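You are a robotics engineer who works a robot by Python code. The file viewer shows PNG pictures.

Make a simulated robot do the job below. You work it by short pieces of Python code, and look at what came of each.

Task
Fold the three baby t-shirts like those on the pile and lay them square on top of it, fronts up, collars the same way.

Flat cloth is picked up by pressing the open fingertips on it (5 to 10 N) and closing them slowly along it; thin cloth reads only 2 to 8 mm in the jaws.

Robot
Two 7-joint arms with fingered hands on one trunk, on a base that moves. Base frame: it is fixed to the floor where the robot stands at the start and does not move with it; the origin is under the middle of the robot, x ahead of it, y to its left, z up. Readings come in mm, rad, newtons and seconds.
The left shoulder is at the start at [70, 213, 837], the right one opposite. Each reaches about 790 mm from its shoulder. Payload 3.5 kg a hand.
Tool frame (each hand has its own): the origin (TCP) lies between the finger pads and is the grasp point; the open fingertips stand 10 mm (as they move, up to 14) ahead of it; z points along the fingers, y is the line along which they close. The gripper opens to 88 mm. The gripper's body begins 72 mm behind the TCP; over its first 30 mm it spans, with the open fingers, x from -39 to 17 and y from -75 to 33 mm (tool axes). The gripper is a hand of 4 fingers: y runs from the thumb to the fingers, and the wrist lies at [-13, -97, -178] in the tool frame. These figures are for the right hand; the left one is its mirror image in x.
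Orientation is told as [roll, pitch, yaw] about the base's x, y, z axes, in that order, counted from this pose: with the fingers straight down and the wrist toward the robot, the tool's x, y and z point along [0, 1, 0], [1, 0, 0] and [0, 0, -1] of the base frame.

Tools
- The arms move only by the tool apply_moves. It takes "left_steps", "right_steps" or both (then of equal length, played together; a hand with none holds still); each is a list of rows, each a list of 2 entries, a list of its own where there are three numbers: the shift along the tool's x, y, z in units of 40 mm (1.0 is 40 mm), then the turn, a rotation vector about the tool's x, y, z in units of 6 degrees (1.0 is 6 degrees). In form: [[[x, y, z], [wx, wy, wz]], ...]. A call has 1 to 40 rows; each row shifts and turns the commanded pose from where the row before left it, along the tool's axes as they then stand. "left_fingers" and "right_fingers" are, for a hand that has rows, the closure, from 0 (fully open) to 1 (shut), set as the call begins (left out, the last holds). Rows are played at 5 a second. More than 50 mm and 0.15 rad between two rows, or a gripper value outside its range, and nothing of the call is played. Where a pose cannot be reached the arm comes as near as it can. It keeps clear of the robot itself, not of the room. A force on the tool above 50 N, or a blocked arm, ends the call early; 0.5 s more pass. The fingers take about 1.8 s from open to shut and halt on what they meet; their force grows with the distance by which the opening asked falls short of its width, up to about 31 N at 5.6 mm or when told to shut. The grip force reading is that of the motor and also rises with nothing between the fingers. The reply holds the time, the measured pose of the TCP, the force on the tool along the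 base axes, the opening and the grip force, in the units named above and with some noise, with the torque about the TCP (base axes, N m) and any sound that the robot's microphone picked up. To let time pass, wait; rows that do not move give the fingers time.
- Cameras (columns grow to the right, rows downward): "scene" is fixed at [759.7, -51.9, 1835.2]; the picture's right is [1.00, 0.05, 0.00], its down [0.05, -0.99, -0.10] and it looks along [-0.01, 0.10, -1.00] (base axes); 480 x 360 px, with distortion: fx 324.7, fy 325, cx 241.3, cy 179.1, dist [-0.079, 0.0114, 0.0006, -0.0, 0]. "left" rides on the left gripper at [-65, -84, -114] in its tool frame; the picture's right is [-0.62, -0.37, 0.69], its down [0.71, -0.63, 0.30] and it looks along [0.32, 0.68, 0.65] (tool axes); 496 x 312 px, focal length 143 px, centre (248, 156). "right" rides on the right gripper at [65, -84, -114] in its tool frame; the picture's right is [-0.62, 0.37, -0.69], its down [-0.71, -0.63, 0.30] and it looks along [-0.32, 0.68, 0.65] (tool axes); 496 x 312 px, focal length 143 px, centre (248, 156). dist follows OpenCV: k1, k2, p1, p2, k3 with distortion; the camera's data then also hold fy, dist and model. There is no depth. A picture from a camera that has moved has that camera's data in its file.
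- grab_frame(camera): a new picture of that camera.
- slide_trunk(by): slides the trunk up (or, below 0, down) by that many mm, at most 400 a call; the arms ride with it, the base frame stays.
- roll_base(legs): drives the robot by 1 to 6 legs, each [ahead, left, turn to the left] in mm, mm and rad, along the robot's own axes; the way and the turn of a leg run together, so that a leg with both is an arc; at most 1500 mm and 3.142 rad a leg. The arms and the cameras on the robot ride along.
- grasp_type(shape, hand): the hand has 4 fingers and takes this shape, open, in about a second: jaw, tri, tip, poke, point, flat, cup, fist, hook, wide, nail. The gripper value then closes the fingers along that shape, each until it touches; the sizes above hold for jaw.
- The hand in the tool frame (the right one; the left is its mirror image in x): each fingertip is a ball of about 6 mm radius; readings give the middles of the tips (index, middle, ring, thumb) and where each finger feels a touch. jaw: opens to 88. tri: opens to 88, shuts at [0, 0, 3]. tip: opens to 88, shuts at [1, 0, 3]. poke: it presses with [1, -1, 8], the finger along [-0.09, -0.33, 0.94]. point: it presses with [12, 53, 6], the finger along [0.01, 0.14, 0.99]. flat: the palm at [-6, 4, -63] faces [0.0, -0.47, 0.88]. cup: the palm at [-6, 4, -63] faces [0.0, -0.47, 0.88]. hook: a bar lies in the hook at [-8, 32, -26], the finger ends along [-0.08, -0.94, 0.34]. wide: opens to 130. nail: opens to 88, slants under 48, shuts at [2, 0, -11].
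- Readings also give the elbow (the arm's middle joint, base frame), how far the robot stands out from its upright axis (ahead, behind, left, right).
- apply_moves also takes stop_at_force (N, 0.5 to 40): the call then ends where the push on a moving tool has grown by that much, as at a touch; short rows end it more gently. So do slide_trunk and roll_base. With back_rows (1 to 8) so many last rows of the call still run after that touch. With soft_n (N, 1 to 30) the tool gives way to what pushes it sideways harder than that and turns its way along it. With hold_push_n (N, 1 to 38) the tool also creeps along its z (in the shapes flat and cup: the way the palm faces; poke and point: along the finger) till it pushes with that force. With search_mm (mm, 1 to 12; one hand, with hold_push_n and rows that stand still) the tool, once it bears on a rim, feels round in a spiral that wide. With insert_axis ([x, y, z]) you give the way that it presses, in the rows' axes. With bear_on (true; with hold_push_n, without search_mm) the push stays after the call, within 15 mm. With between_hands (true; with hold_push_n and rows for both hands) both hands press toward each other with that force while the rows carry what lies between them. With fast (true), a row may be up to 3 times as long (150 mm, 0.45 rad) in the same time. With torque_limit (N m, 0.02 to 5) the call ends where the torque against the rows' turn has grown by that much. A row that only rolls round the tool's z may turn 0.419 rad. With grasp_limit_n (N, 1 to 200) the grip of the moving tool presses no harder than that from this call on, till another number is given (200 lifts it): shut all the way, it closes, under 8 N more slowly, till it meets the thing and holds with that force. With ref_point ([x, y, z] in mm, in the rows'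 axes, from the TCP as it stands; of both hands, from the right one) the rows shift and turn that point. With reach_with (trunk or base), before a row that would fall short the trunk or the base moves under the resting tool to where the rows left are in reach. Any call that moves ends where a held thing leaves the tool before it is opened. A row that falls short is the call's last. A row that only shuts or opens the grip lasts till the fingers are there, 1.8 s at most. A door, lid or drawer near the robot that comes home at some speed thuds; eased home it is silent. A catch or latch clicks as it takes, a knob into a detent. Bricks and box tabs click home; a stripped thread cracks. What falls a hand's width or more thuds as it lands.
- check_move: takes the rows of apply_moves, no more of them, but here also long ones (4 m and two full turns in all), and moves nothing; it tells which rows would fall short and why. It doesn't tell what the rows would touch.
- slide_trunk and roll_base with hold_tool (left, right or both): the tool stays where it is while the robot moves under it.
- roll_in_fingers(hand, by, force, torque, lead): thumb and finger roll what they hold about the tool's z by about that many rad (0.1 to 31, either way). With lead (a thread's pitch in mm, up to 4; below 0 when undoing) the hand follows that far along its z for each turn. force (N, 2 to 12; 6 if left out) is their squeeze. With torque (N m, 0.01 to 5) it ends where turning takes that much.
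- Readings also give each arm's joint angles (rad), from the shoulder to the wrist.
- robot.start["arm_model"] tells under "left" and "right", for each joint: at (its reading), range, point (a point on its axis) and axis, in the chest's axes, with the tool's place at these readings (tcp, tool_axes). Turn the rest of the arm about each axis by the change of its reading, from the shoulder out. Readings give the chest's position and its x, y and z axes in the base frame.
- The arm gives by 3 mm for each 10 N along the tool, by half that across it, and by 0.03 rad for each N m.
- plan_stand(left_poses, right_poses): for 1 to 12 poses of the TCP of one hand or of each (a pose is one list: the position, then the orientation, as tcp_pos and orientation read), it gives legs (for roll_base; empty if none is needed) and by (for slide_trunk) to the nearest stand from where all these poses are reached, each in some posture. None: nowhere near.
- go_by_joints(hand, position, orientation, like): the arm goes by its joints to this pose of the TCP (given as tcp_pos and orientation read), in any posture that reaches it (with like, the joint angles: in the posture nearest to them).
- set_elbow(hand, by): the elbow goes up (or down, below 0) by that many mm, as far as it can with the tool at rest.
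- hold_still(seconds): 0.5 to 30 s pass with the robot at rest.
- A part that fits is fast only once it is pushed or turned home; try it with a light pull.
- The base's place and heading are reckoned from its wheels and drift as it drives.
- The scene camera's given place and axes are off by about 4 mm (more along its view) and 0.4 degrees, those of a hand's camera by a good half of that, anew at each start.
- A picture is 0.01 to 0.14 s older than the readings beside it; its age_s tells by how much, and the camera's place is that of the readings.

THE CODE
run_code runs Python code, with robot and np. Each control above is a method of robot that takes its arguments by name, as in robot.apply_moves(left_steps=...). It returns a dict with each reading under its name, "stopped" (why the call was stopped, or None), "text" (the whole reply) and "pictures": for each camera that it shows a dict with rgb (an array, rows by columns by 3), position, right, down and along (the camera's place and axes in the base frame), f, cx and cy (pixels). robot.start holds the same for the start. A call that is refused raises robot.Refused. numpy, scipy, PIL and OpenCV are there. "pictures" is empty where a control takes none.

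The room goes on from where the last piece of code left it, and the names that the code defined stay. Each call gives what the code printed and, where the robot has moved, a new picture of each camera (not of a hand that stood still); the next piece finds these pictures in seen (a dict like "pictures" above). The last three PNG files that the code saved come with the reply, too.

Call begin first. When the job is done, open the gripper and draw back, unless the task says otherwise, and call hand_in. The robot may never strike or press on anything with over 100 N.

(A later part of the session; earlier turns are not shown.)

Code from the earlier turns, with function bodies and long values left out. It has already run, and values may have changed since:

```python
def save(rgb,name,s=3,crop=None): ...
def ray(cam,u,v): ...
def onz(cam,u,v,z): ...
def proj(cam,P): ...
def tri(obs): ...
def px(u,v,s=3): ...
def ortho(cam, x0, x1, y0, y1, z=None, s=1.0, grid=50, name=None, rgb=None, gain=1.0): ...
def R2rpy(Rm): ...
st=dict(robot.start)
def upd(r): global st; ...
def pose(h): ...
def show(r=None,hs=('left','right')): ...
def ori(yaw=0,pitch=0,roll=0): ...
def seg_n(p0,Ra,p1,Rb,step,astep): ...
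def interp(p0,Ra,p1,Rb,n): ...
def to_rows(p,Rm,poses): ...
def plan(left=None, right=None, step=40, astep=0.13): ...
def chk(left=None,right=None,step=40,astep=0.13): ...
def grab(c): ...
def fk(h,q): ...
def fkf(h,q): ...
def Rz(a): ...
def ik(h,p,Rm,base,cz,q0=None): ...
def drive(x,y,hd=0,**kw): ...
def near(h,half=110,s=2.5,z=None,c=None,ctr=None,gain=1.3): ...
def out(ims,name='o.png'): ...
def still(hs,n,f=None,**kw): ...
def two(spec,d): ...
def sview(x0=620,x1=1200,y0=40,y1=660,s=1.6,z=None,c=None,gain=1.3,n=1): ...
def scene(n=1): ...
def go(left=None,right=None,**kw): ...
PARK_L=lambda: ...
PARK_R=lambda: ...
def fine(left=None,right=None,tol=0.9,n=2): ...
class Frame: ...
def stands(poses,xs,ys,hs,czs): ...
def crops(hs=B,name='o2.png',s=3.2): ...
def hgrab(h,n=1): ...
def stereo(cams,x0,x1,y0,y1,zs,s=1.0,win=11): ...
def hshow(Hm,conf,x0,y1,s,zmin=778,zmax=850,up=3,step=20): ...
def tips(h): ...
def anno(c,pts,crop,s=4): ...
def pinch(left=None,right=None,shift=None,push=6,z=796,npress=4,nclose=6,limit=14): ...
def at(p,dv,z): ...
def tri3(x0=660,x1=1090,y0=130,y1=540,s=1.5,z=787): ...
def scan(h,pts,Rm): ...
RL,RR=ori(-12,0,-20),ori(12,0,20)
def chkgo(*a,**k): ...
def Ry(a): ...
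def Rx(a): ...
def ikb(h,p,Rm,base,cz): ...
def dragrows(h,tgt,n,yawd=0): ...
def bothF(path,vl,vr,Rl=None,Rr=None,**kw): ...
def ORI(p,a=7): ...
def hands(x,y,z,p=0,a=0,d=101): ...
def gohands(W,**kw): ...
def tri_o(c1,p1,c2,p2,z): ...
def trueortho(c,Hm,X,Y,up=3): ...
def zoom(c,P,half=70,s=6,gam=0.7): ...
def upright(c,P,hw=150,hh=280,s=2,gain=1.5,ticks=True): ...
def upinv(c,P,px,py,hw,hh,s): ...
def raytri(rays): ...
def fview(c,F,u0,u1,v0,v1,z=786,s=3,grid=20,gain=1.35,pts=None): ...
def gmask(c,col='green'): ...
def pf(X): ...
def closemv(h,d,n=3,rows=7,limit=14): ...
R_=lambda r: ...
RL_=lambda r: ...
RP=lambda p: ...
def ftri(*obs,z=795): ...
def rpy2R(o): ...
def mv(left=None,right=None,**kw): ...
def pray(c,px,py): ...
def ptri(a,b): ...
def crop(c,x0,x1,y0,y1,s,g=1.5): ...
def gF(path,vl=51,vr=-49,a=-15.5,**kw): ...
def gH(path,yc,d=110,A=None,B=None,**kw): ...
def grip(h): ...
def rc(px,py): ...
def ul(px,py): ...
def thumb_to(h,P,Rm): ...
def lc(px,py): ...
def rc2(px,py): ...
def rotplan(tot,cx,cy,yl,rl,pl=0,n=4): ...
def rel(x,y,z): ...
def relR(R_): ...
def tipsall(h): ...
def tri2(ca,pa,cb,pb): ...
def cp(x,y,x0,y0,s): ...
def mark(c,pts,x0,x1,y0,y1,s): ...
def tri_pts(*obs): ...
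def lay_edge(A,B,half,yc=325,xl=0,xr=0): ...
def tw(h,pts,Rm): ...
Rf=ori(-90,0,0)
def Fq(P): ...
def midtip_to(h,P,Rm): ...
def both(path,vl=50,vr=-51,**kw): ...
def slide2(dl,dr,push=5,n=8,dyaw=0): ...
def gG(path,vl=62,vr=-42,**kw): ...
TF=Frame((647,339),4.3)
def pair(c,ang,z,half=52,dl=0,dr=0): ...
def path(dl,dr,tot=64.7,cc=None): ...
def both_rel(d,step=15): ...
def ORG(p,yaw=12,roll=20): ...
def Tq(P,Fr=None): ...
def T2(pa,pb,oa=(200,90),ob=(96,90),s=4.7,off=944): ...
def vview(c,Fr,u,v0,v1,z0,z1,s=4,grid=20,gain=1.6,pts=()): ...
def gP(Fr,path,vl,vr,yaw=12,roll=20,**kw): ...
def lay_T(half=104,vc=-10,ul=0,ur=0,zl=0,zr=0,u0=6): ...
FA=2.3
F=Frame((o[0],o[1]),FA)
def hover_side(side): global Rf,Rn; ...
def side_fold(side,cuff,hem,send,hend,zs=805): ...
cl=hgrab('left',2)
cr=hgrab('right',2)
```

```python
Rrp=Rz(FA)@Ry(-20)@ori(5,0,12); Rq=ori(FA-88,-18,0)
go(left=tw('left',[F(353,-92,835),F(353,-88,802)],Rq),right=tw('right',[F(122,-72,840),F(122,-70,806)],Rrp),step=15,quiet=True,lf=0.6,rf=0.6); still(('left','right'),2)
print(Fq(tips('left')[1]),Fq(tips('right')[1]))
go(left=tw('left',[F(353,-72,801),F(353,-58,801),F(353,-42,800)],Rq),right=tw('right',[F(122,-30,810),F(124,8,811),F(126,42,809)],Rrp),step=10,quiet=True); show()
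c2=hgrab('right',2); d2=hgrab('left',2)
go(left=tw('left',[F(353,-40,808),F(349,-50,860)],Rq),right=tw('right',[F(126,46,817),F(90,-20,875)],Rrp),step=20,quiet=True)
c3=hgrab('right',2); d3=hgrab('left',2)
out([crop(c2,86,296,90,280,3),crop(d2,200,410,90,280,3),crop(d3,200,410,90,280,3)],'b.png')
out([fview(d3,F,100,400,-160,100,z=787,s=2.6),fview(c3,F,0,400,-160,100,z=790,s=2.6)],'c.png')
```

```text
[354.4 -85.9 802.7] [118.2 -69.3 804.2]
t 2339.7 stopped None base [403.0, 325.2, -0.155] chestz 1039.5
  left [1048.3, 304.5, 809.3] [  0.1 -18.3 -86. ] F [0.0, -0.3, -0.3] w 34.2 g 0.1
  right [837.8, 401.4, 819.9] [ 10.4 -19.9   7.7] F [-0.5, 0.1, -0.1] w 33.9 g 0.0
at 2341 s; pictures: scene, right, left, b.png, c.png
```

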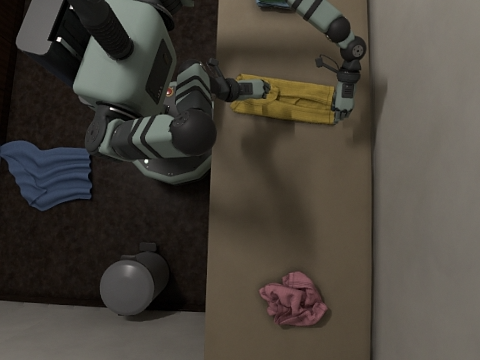

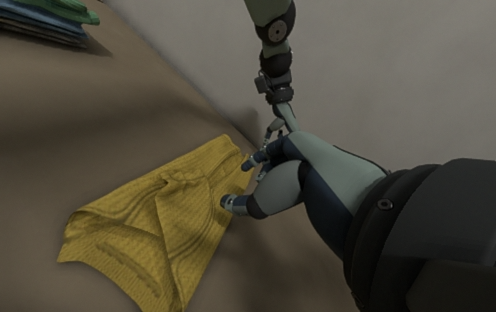

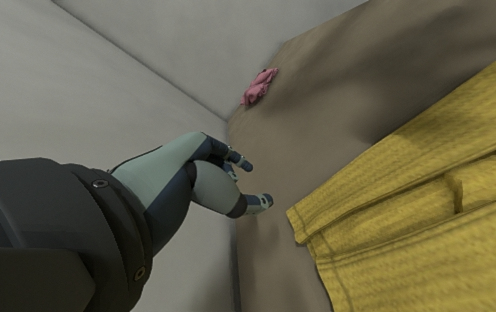

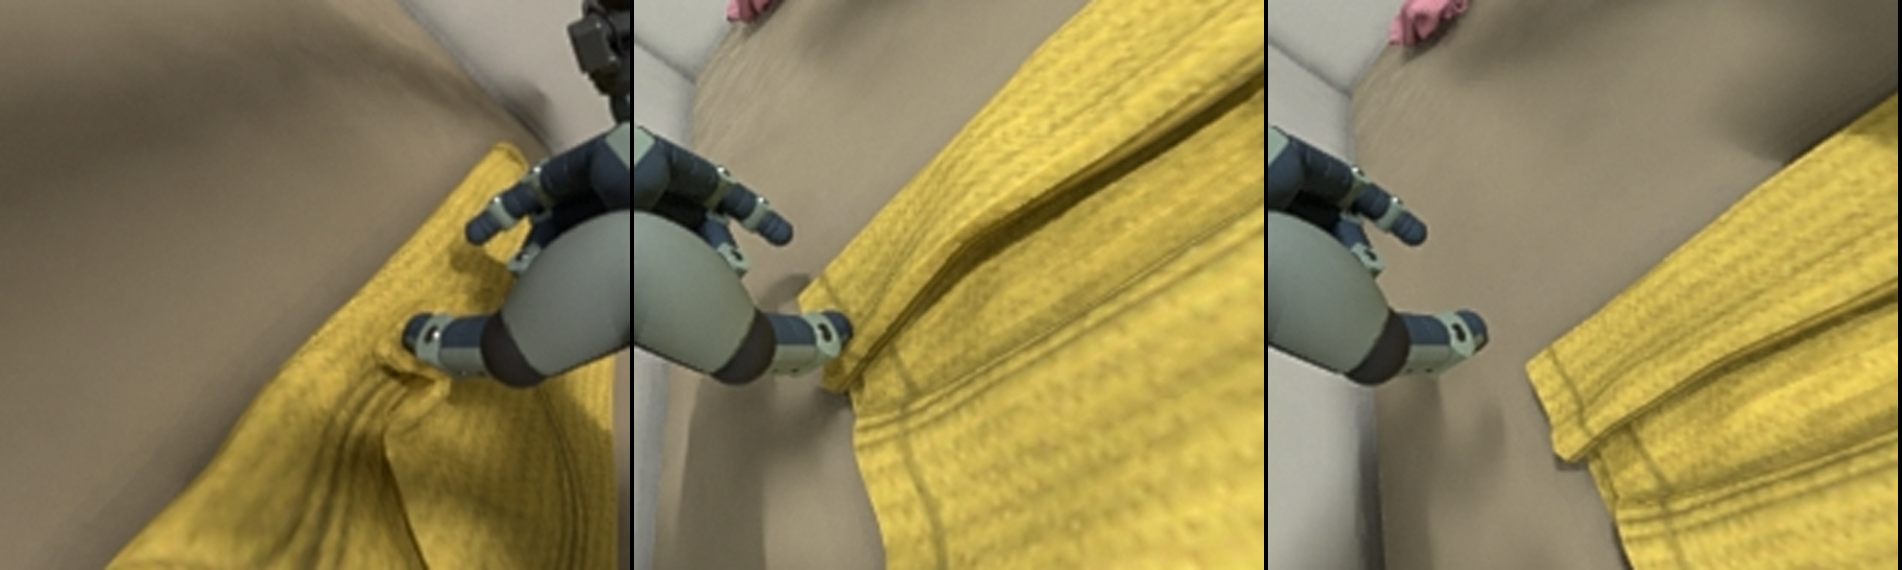

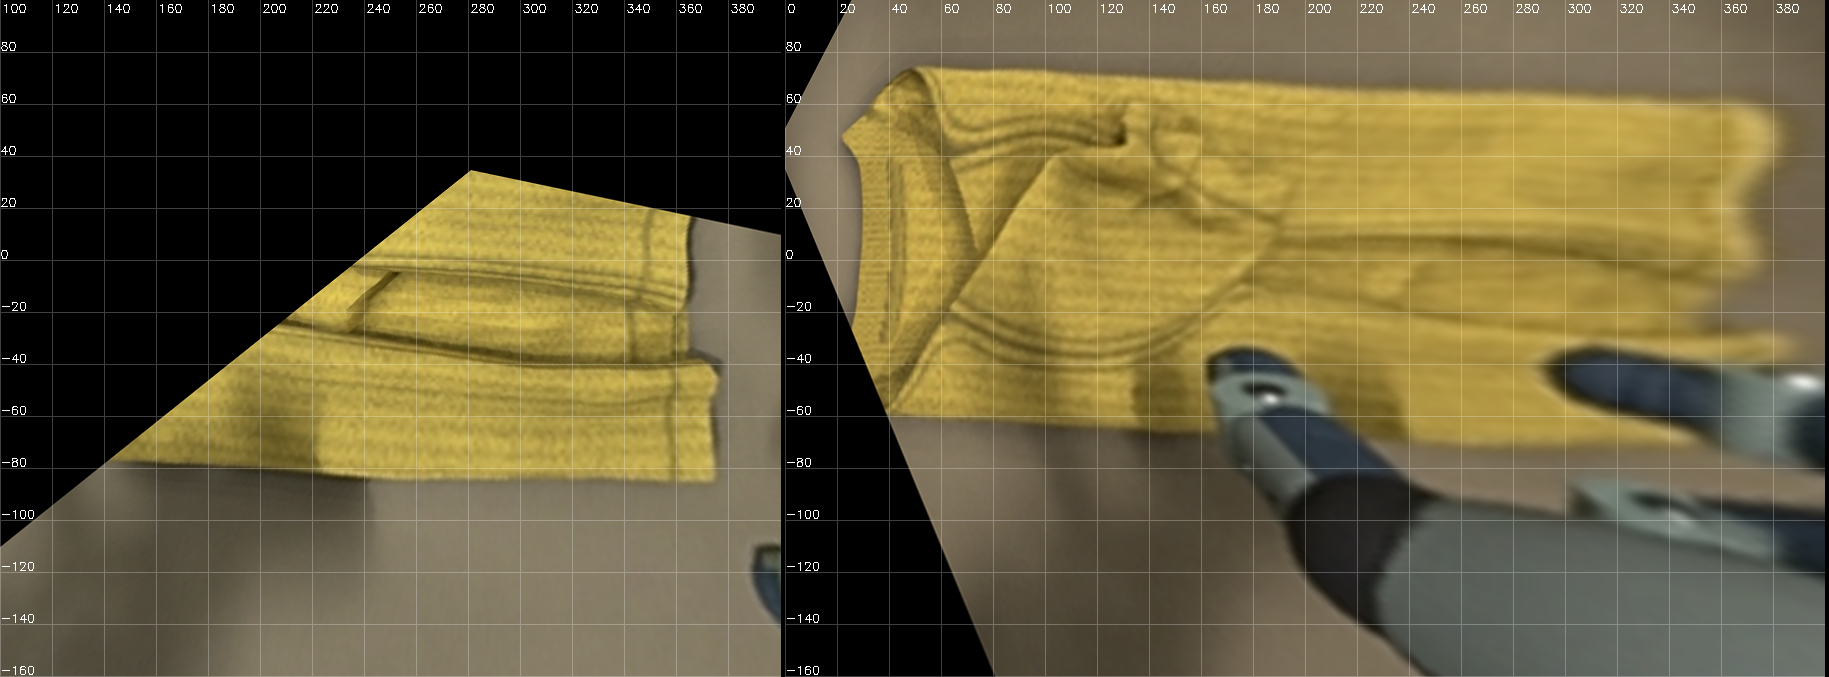

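```python
go(left=[(F(330,-20,900),ori(-70,0,0)),(F(220,220,930),ori(-20,0,-15))],right=[(F(100,-120,900),RR),(F(160,-230,920),RR)],step=35,quiet=True,lf=0.72,rf=0.72)
cs=scene(4)
o=F(4,8,0); FA=FA-3.2; F=Frame((o[0],o[1]),FA)
b=F(-288,0,0); drive(b[0],b[1],FA)
RLf=Rz(FA)@RL; RRf=Rz(FA)@RR
go(left=[(F(140,90,900),RLf)],right=[(F(140,-90,900),RRf)],step=35,quiet=True)
c1=hgrab('left',2); c2=hgrab('right',2)
go(left=[(F(300,70,880),RLf),(F(339,50,840),RLf)],right=[(F(300,-70,880),RRf),(F(339,-50,840),RRf)],step=30,quiet=True); show()
cl=hgrab('left',2); cr=hgrab('right',2)
pp=list(tips('left'))+list(tips('right'))
out([fview(cs,F,-20,400,-140,120,z=788,s=3)],'c.png')
out([fview(c1,F,-20,200,-110,110,z=788,s=3.5),fview(c2,F,-20,200,-110,110,z=788,s=3.5)],'b.png')
out([fview(cl,F,240,400,-110,110,z=790,s=4,pts=pp),fview(cr,F,240,400,-110,110,z=790,s=4,pts=pp)],'a.png')
```

```text
base [406.3, 366.6, -0.016] None
t 2351.2 stopped None base [406.3, 366.7, -0.016] chestz 1040.0
  left [1034.0, 402.5, 844.6] [-20.   -0.3 -13.3] F [-0.6, 0.8, 1.3] w 25.3 g 0.1
  right [1033.4, 304.3, 841.7] [19.9 -0.2 11. ] F [-0.8, 0.2, -0.6] w 22.8 g 0.1
at 2351 s; pictures: scene, right, left, c.png, b.png, a.png
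```

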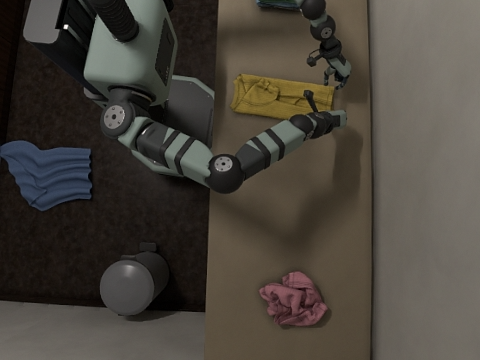

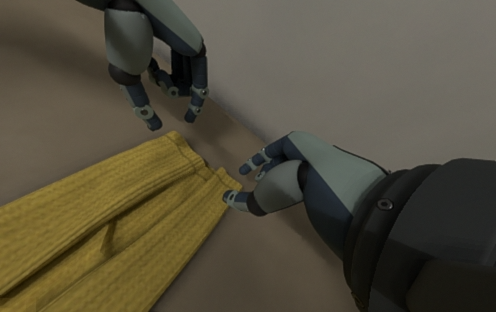

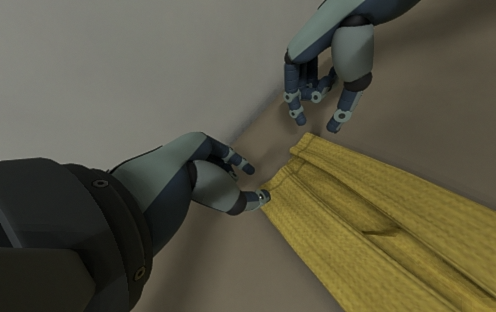

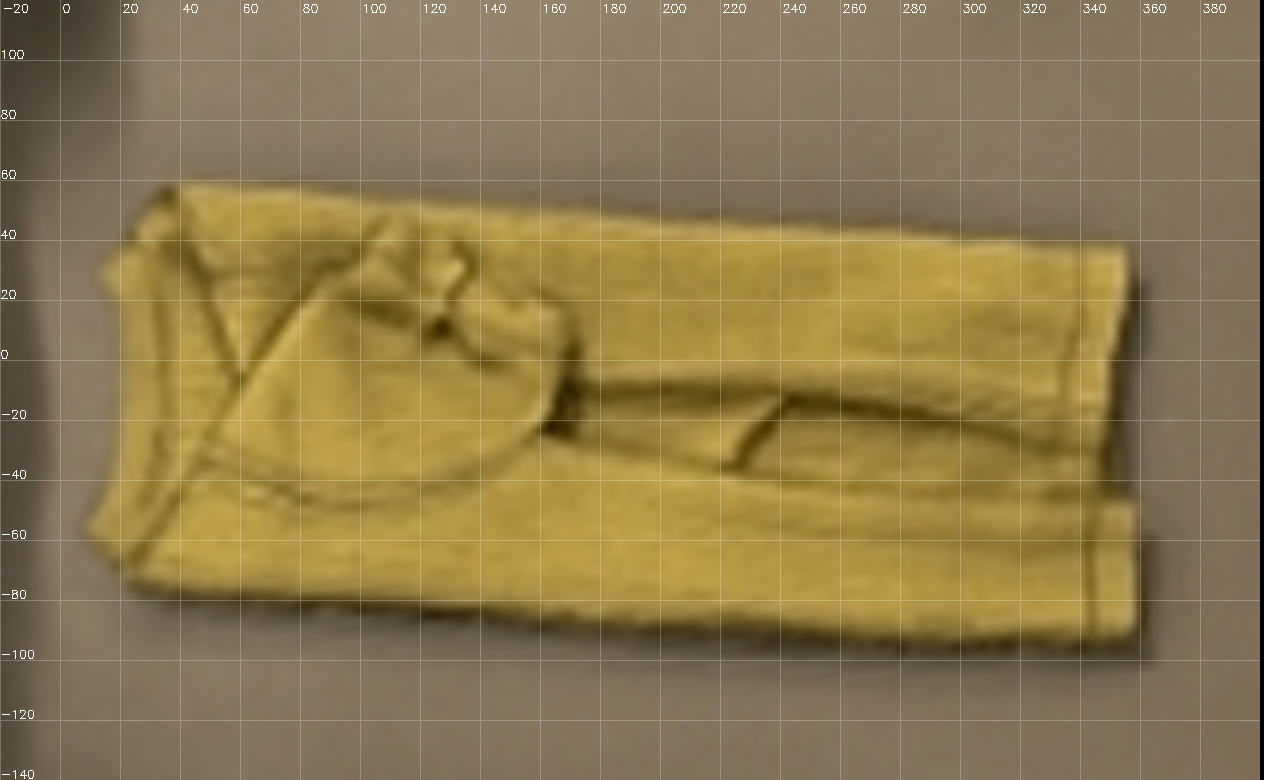

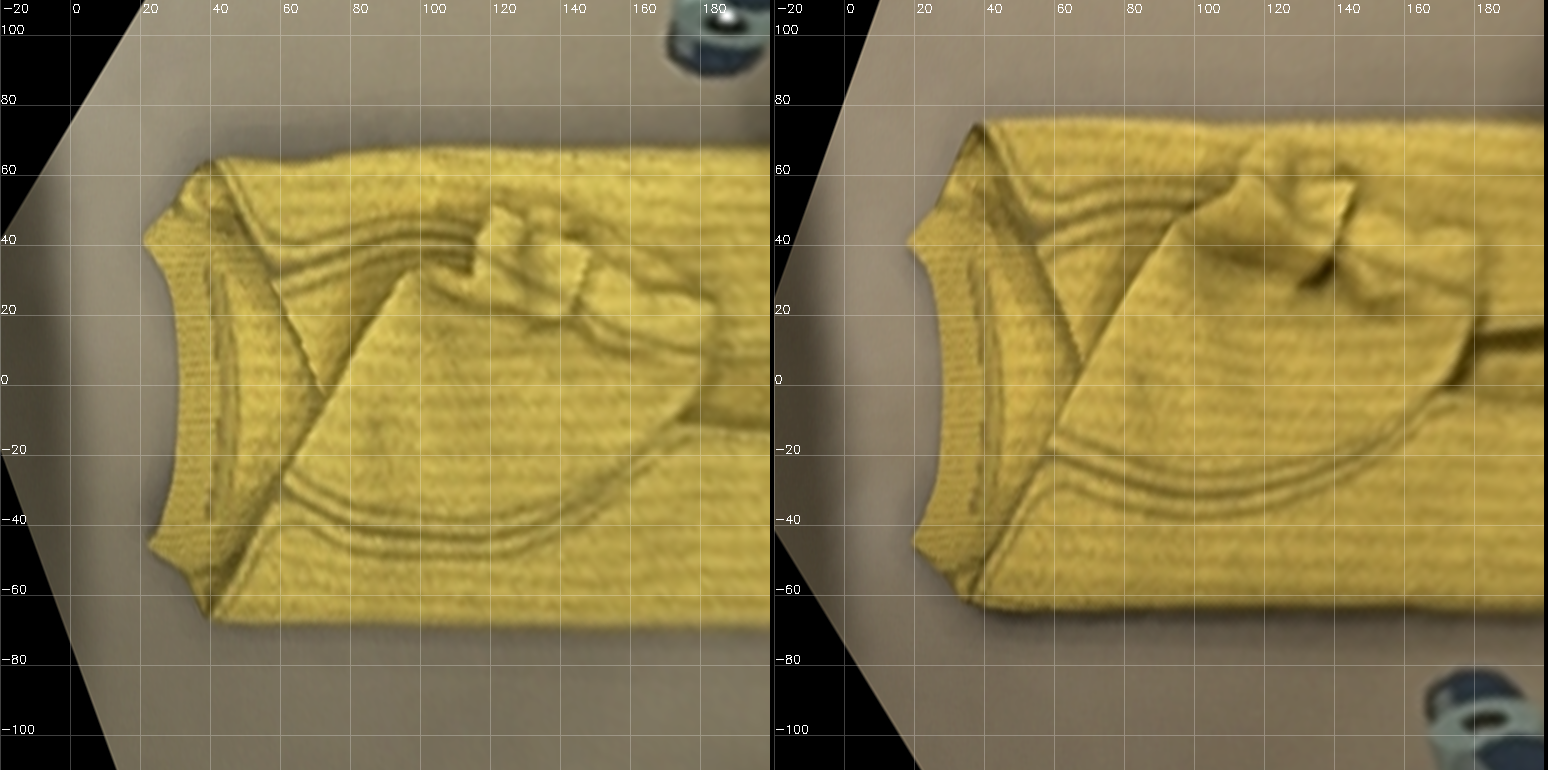

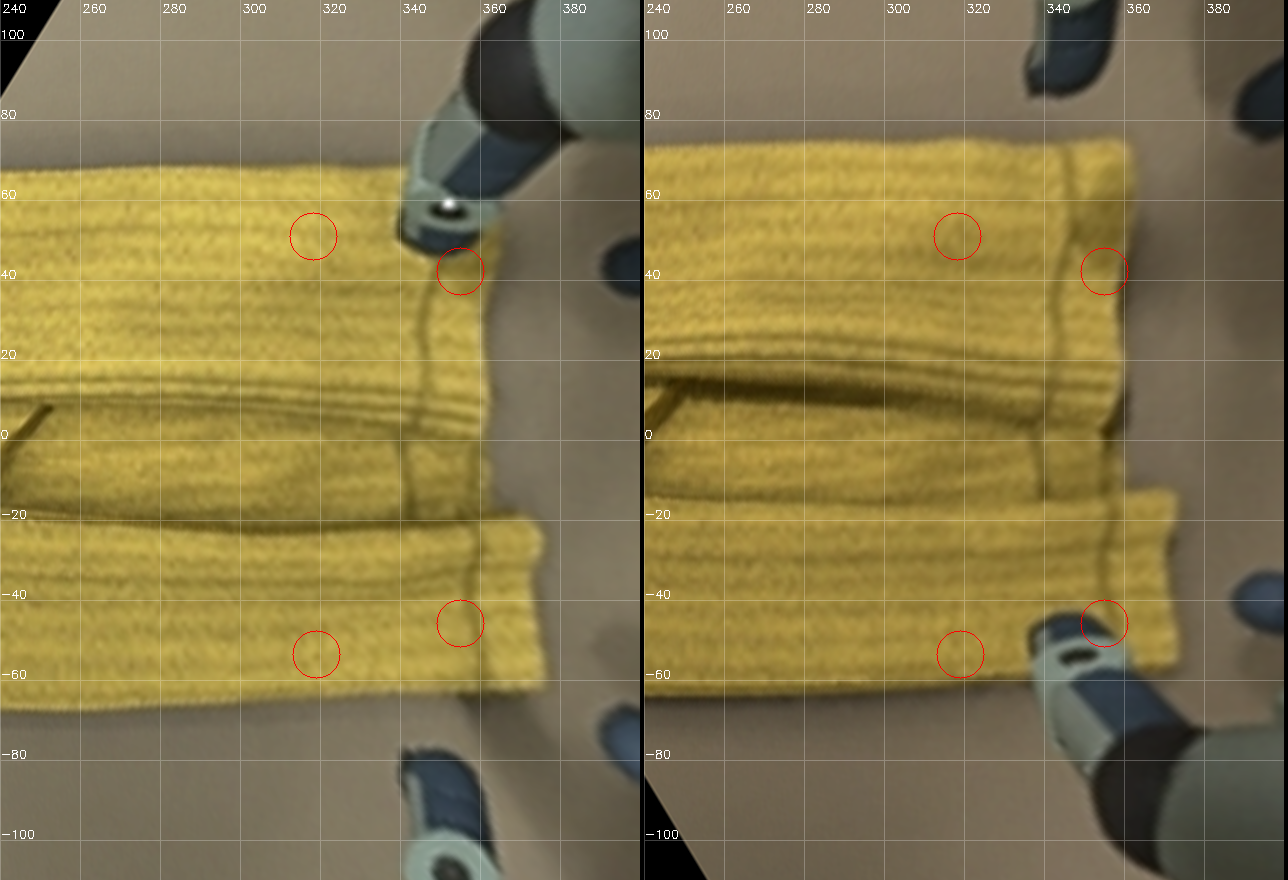

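```python
pinch(left=(F(337,53,0),RLf),right=(F(341,-43,0),RRf),push=7,z=797,limit=12)
def both(path,vl=53,vr=-43,**kw):
    return go(left=[(F(u-2,vl,z),RLf) for u,z in path],right=[(F(u+2,vr,z),RRf) for u,z in path],quiet=True,**kw)
both([(338,805),(332,828),(320,855)],step=10); show(); print([st[h+'_fingertips'][::3] for h in ('left','right')])
cl=hgrab('left',2); cr=hgrab('right',2)
out([crop(cl,180,496,60,312,3),crop(cr,0,316,60,312,3)],'a.png')
```

```text
t 2354.3 stopped None base [406.3, 366.7, -0.016] chestz 1040.0
  left [1032.2, 404.4, 792.9] [-20.    0.2 -12.8] F [-0.2, 1.4, 6.2] w 25.8 g 0.1
  right [1036.4, 315.1, 792.2] [20.1  0.1 11.3] F [0.1, -1.6, 6.8] w 22.9 g 0.0
t 2356.0 stopped None base [406.3, 366.7, -0.016] chestz 1039.9
  left [1032.8, 402.6, 793.1] [-20.    0.1 -12.8] F [-0.7, 0.8, 6.8] w 0.4 g 12.2
  right [1036.1, 316.0, 791.6] [20.2  0.1 11.4] F [-0.7, 0.5, 7.1] w 0.1 g 11.8
[[[-2.1, 2.1, 3.5], [-1.5, -12.1, 2.9]], [[1.3, 2.8, 2.7], [1.8, -9.9, 2.7]]]
t 2358.2 stopped None base [406.3, 366.7, -0.016] chestz 1039.7
  left [1012.4, 409.7, 850.9] [-19.9   0.3 -12.7] F [-0.1, 0.0, 0.2] w 0.4 g 12.1
  right [1017.2, 311.5, 852.3] [19.7  0.2 10.9] F [0.0, -0.5, 0.5] w 0.1 g 12.1
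[[[-0.3, 3.1, 3.1], [-1.8, -8.9, 3.1]], [[2.4, 2.3, 4.2], [0.5, -9.3, 2.9]]]
at 2358 s; pictures: scene, right, left, a.png
```

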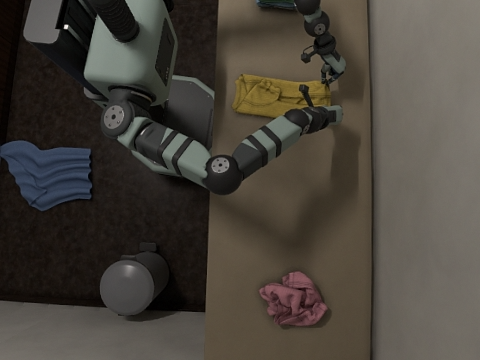

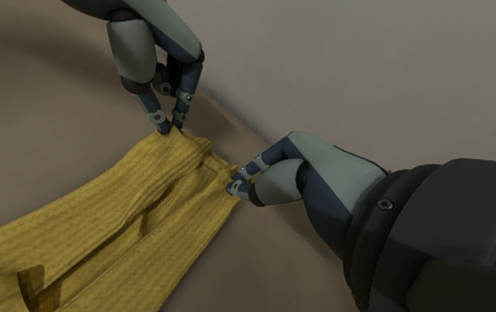

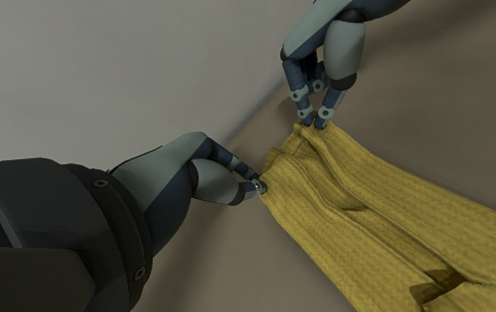

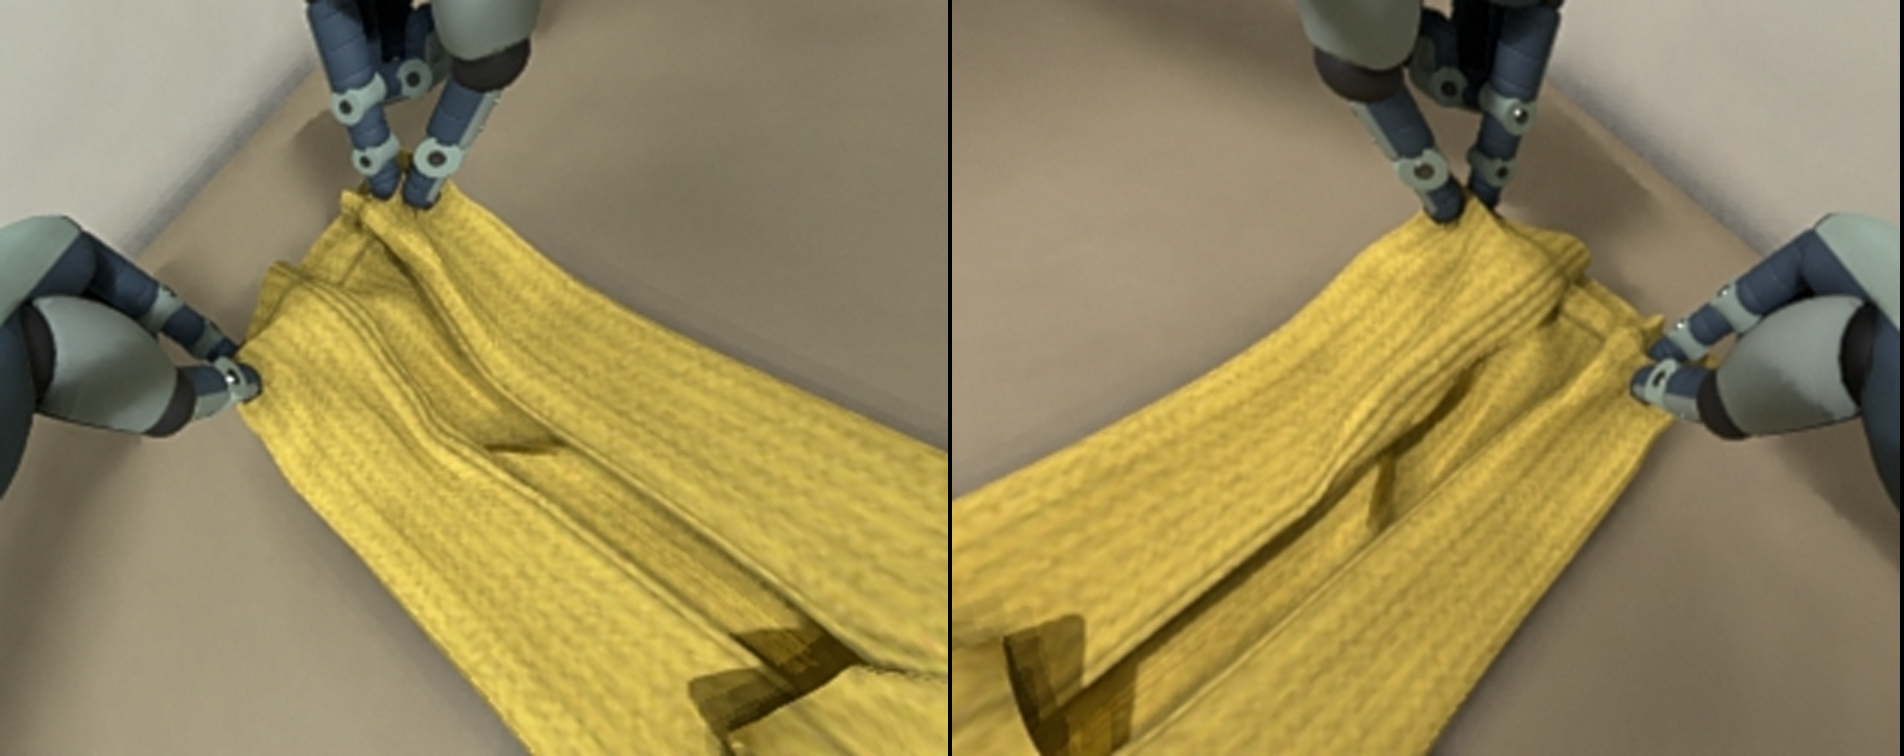

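```python
u0=339
both([(u0-44,880),(u0-80,900),(u0-110,912),(u0-140,914)],vl=52,vr=-46,step=14)
upd(robot.roll_base(legs=[[-80,0,0]],hold_tool='both')); show()
both([(u0-170,905),(u0-200,885),(u0-224,860),(u0-240,842),(u0-251,826)],vl=51,vr=-48,step=12); show()
print([st[h+'_fingertips'][::3] for h in ('left','right')])
cl=hgrab('left',2); cr=hgrab('right',2); cs=scene(3)
out([crop(cl,180,496,60,312,3),crop(cr,0,316,60,312,3)],'a.png')
out([fview(cl,F,-20,240,-110,110,z=790,s=2.5),fview(cr,F,-20,240,-110,110,z=790,s=2.5),fview(cs,F,-20,240,-120,100,z=795,s=2.5)],'b.png')
```

```text
t 2363.3 stopped None base [321.0, 368.7, -0.012] chestz 1038.4
  left [894.7, 408.9, 913.0] [-19.7   0.1 -13.3] F [0.5, -0.1, -0.2] w 0.4 g 11.9
  right [895.4, 311.7, 913.1] [20.  0. 11.] F [0.2, 0.0, -0.3] w 0.1 g 11.6
t 2366.7 stopped None base [321.1, 368.7, -0.012] chestz 1036.8
  left [782.2, 412.2, 827.1] [-20.2  -0.2 -12.8] F [0.3, -0.4, -0.4] w 0.4 g 12.2
  right [786.6, 310.9, 826.0] [20.  -0.1 10.9] F [0.3, 0.2, -0.3] w 0.1 g 11.9
[[[-0.7, 3.1, 4.2], [-1.1, -8.8, 2.6]], [[2.4, 2.3, 4.2], [0.5, -9.3, 2.9]]]
at 2367 s; pictures: scene, right, left, a.png, b.png
```

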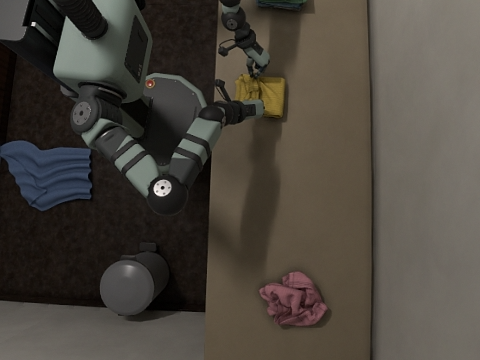

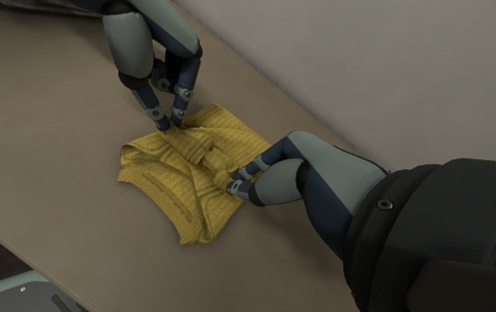

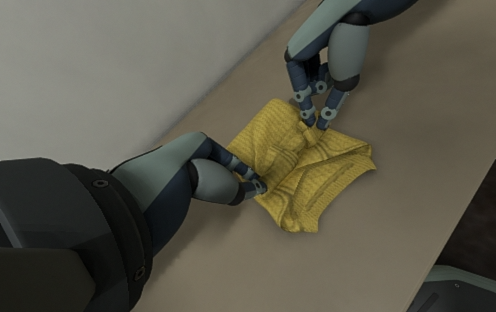

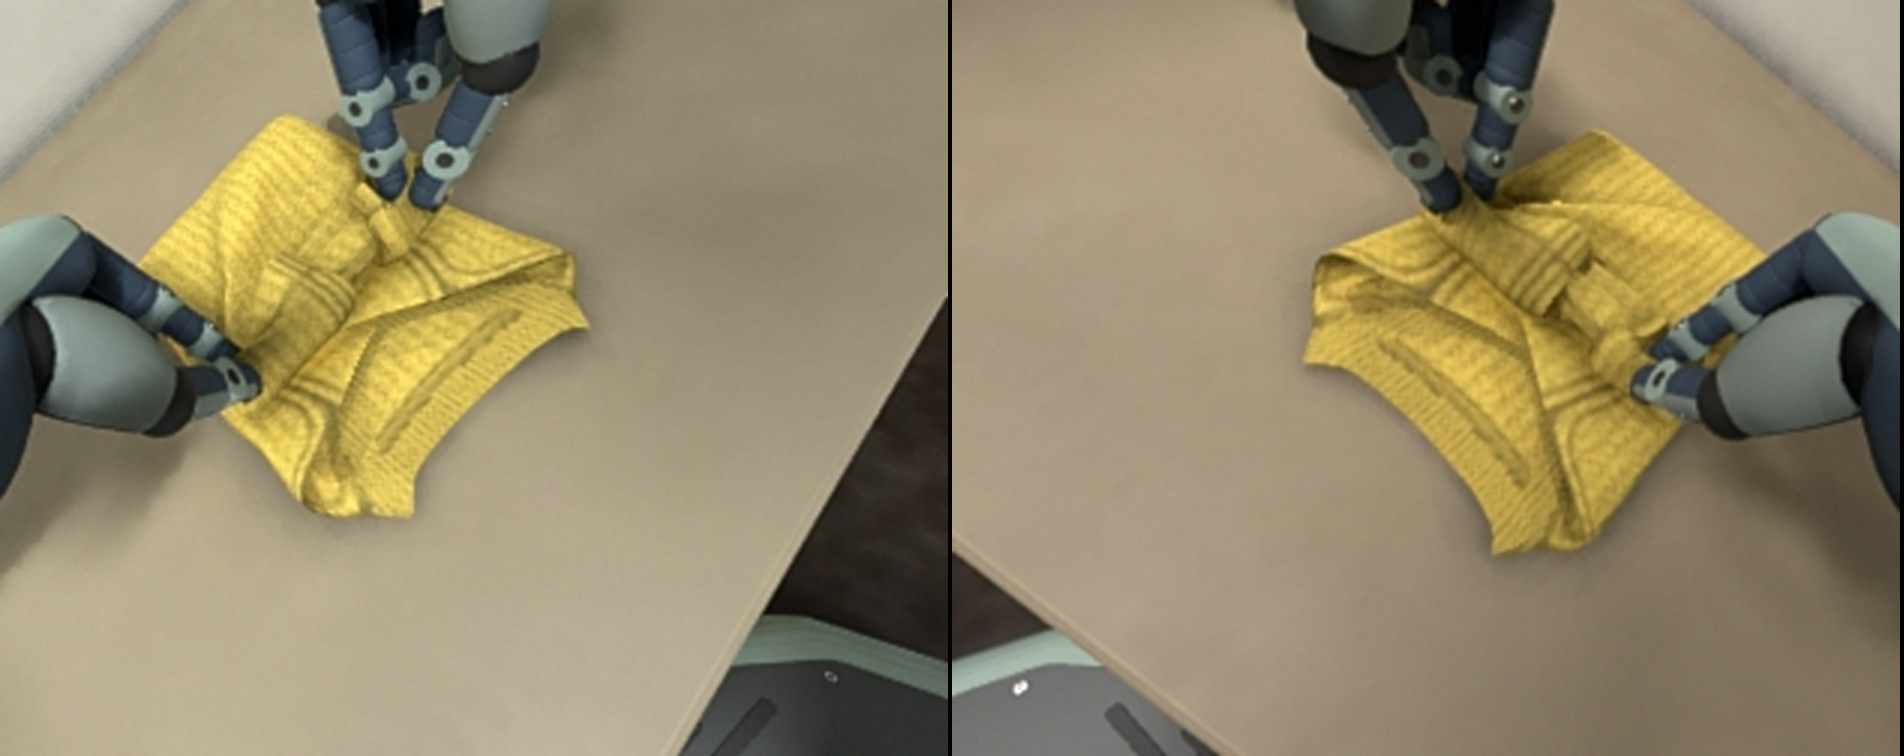

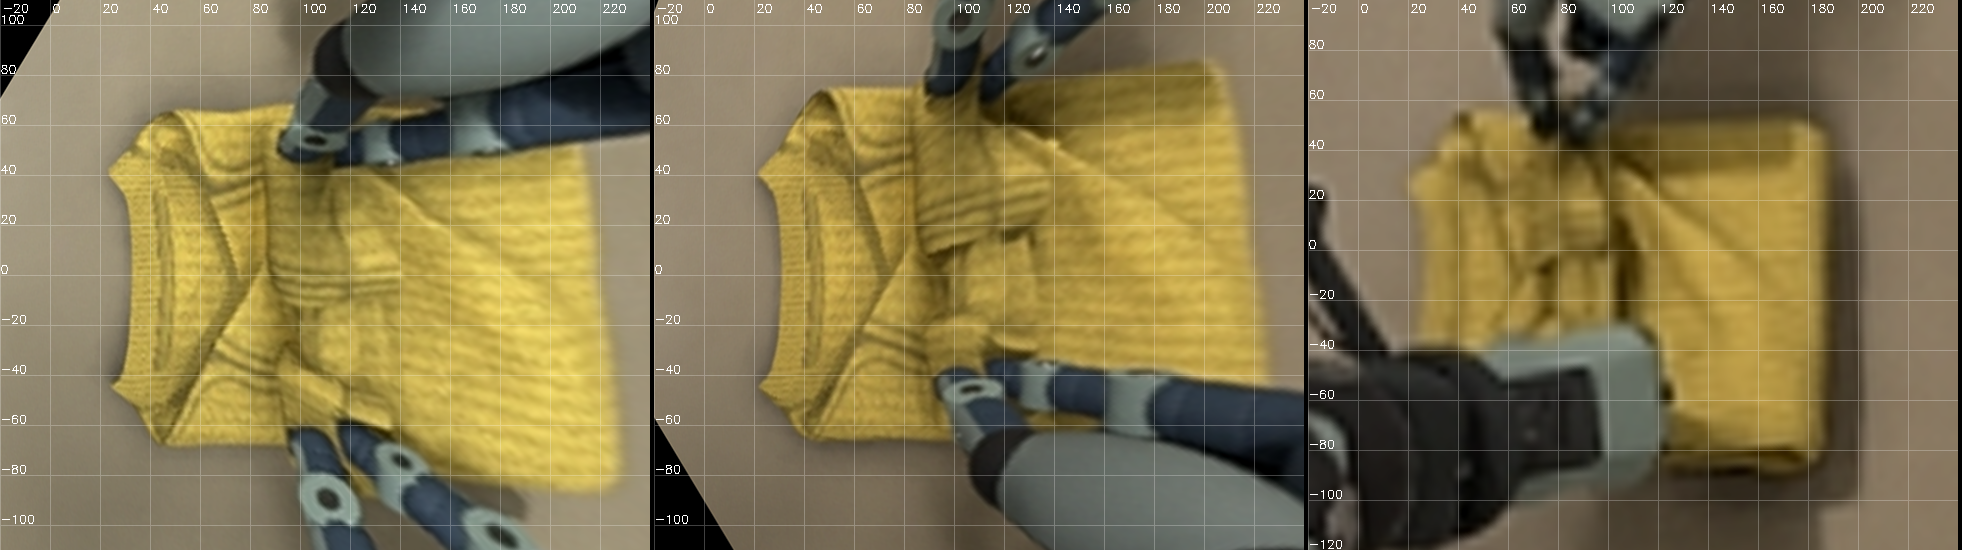

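```python
go(left=[(F(86,51,826),RLf)],right=[(F(84,-48,826),RRf)],step=6,quiet=True)
still(('left','right'),6,f=0.66)
go(left=[(F(84,51,850),RLf),(F(84,51,885),RLf)],right=[(F(82,-48,850),RRf),(F(82,-48,885),RRf)],step=12,quiet=True)
go(left=[(F(70,150,900),RLf)],right=[(F(70,-150,900),RRf)],step=30,quiet=True)
cl=hgrab('left',2); cr=hgrab('right',2); cs=scene(3)
out([crop(cl,230,496,40,272,3.5),crop(cr,0,266,40,272,3.5)],'a.png')
out([fview(cl,F,-20,240,-110,110,z=795,s=2.5),fview(cr,F,-20,240,-110,110,z=795,s=2.5),fview(cs,F,-20,240,-120,100,z=795,s=2.5)],'b.png')
```

```text
at 2372 s; pictures: scene, right, left, a.png, b.png
```

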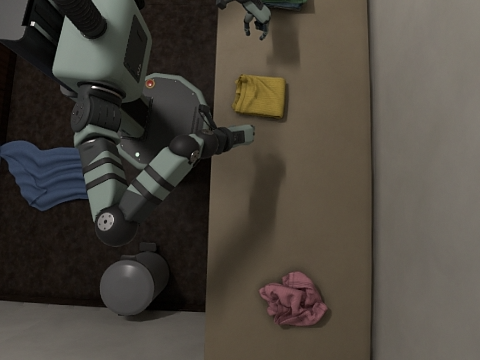

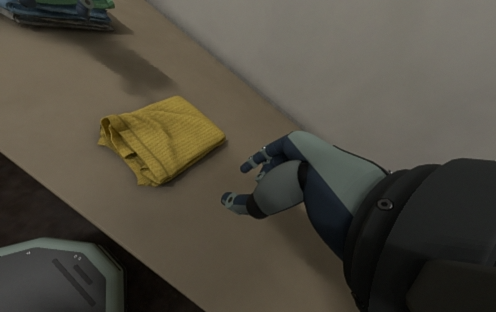

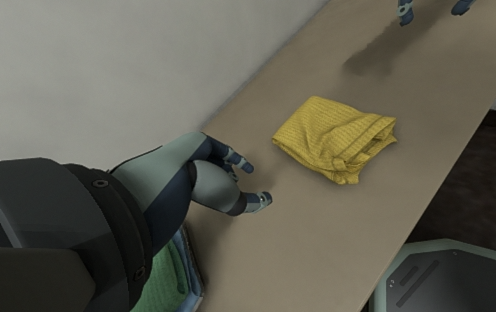

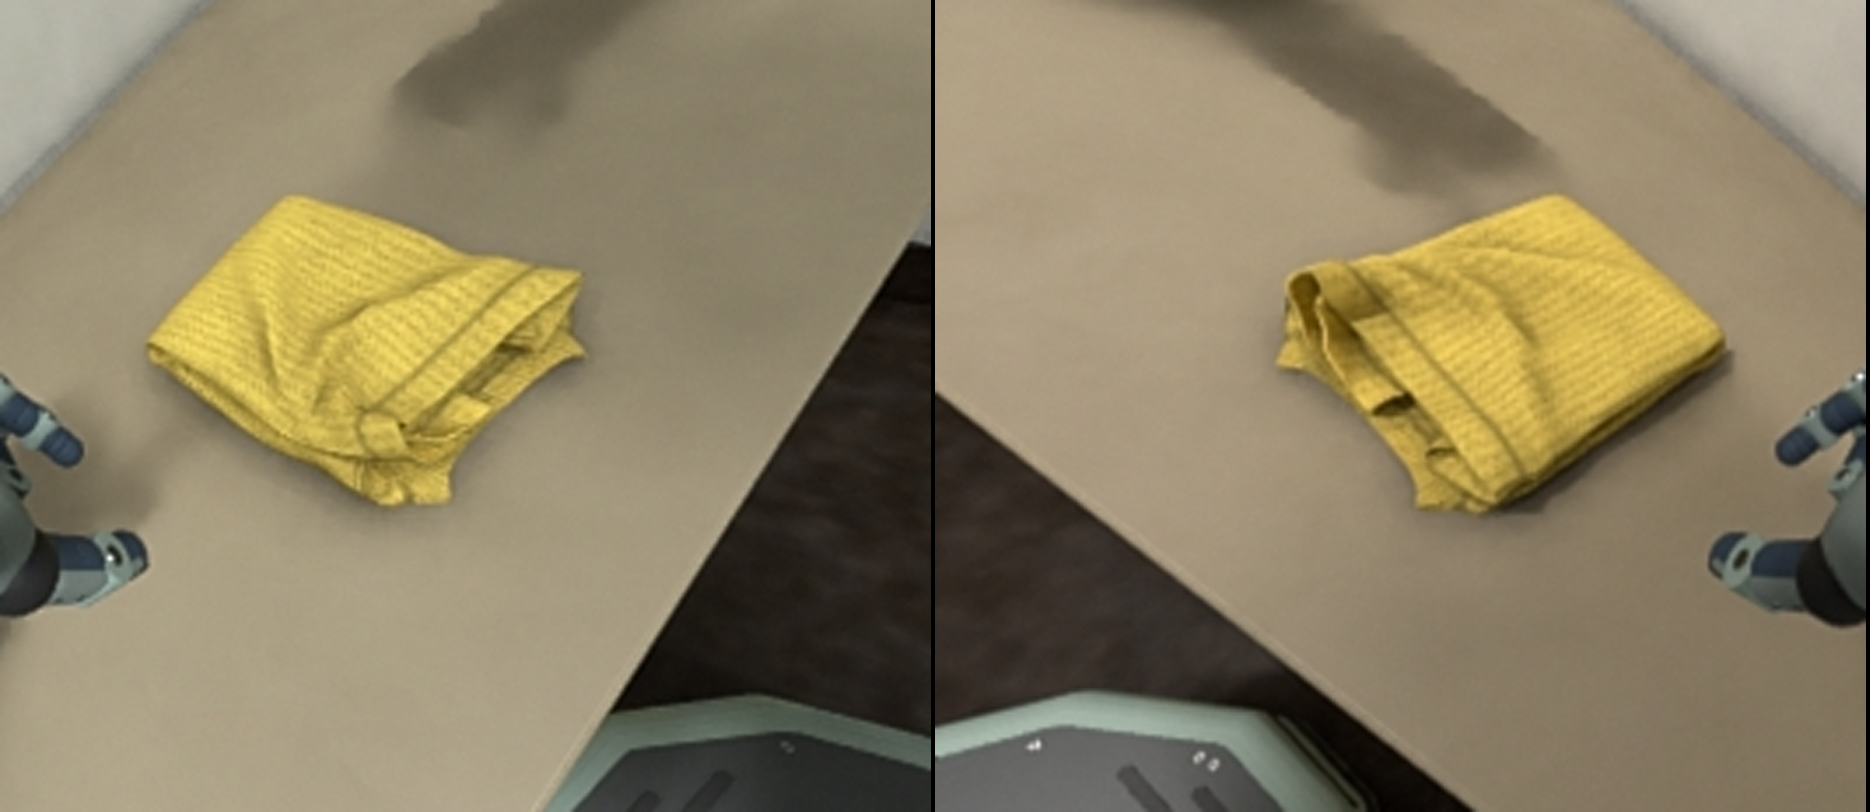

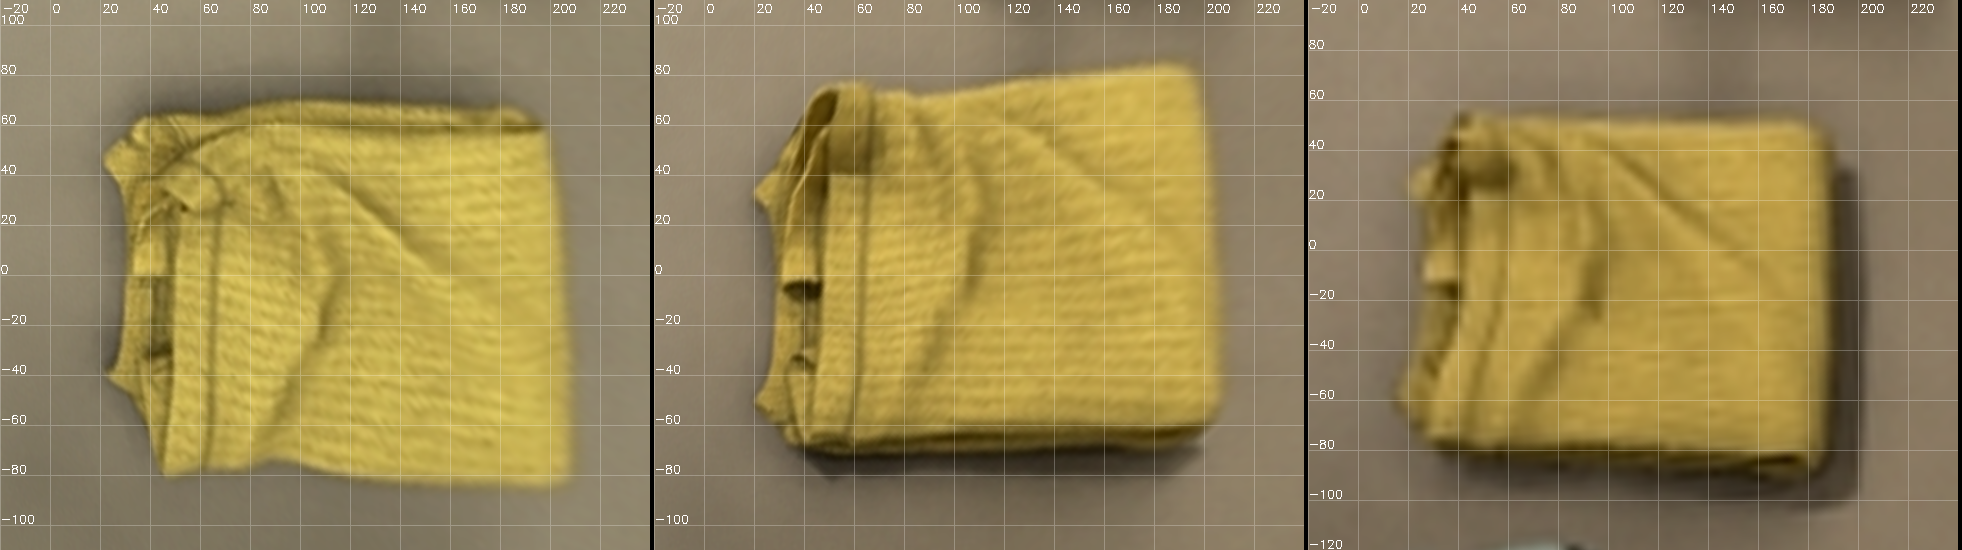

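```python
PLf=Rz(FA)@Ry(-20)@ori(-5,0,-12); PRf=Rz(FA)@Ry(-20)@ori(5,0,12)
go(left=tw('left',[F(70,60,860),F(70,28,830)],PLf),right=tw('right',[F(74,-70,860),F(74,-45,830)],PRf),step=30,quiet=True)
go(left=tw('left',[F(70,28,801)],PLf),right=tw('right',[F(72,-45,801)],PRf),step=10,quiet=True); still(('left','right'),2); show()
go(left=tw('left',[F(58,48,801)],PLf),right=tw('right',[F(62,-48,801)],PRf),step=5,quiet=True); show()
go(left=tw('left',[F(58,48,840)],PLf),right=tw('right',[F(62,-48,840)],PRf),step=15,quiet=True)
go(left=[(F(70,150,900),RLf)],right=[(F(70,-150,900),RRf)],step=30,quiet=True)
cl=hgrab('left',2); cr=hgrab('right',2); cs=scene(3)
out([crop(cl,230,496,40,272,3.5),crop(cr,0,266,40,272,3.5)],'a.png')
out([fview(cl,TF,-20,280,-100,120,z=782,s=2.2),fview(cr,TF,-20,280,-100,120,z=782,s=2.2),fview(cs,F,-20,240,-120,100,z=795,s=2.2)],'b.png')
```

```text
!! off target left 6.3 time_s: 2375.4
left_tcp_pos: [786.2, 391.4, 813.9]
left_orientation: [-0.206, -0.359, -0.108]
left_contact_force: [-1.6, 20.6, -0.5]
left_ft_torque: [-2.01, -0.07, -2.96]
left_width: 29.3
left_grip_force: 0.1
left_shape: tip
left_fingertips: [[0.2, 21.4, 2.4], [7.1, -4.7, -40.3], [21.4, -6.0, -46.3]
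!! off target right 12.1 time_s: 2375.4
left_tcp_pos: [786.2, 391.4, 813.9]
left_orientation: [-0.206, -0.359, -0.108]
left_contact_force: [-1.6, 20.6, -0.5]
left_ft_torque: [-2.01, -0.07, -2.96]
left_width: 29.3
left_grip_force: 0.1
left_shape: tip
left_fingertips: [[0.2, 21.4, 2.4], [7.1, -4.7, -40.3], [21.4, -6.0, -46.3]
t 2375.9 stopped None base [321.1, 368.7, -0.012] chestz 1038.3
  left [786.3, 391.3, 813.9] [-11.8 -20.6  -6.2] F [0.0, 20.8, 0.3] w 29.3 g 0.0
  right [788.1, 304.3, 814.3] [ 11.2 -20.3   3.3] F [0.2, -19.2, -1.0] w 30.8 g 0.1
t 2377.2 stopped None base [321.1, 368.7, -0.014] chestz 1039.0
  left [772.5, 402.6, 809.8] [ -9.5 -20.1  -7. ] F [0.8, 19.9, -1.1] w 29.3 g 0.1
  right [774.5, 318.2, 809.7] [ 10.9 -20.1   4.9] F [-1.2, -20.3, 1.5] w 30.8 g 0.1
!! off target right 8.0 time_s: 2378.3
left_tcp_pos: [775.3, 403.8, 848.6]
left_orientation: [-0.183, -0.343, -0.108]
left_contact_force: [2.6, 21.5, -2.2]
left_ft_torque: [-2.05, -0.15, -2.94]
left_width: 29.3
left_grip_force: 0.1
left_shape: tip
left_fingertips: [[0.2, 21.4, 2.4], [7.1, -4.7, -40.3], [21.4, -6.0, -46.3],
!! off target left 6.8 time_s: 2379.8
left_tcp_pos: [766.6, 504.9, 904.8]
left_orientation: [-0.292, 0.029, -0.155]
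left_contact_force: [0.4, -0.9, 0.6]
left_ft_torque: [-0.02, -0.04, -0.03]
left_width: 29.3
left_grip_force: 0.1
left_shape: tip
left_fingertips: [[0.2, 21.4, 2.4], [7.1, -4.7, -40.3], [21.4, -6.0, -46.3], [
!! off target right 10.4 time_s: 2379.8
left_tcp_pos: [766.6, 504.9, 904.8]
left_orientation: [-0.292, 0.029, -0.155]
left_contact_force: [0.4, -0.9, 0.6]
left_ft_torque: [-0.02, -0.04, -0.03]
left_width: 29.3
left_grip_force: 0.1
left_shape: tip
left_fingertips: [[0.2, 21.4, 2.4], [7.1, -4.7, -40.3], [21.4, -6.0, -46.3], [
at 2380 s; pictures: scene, right, left, a.png, b.png
```

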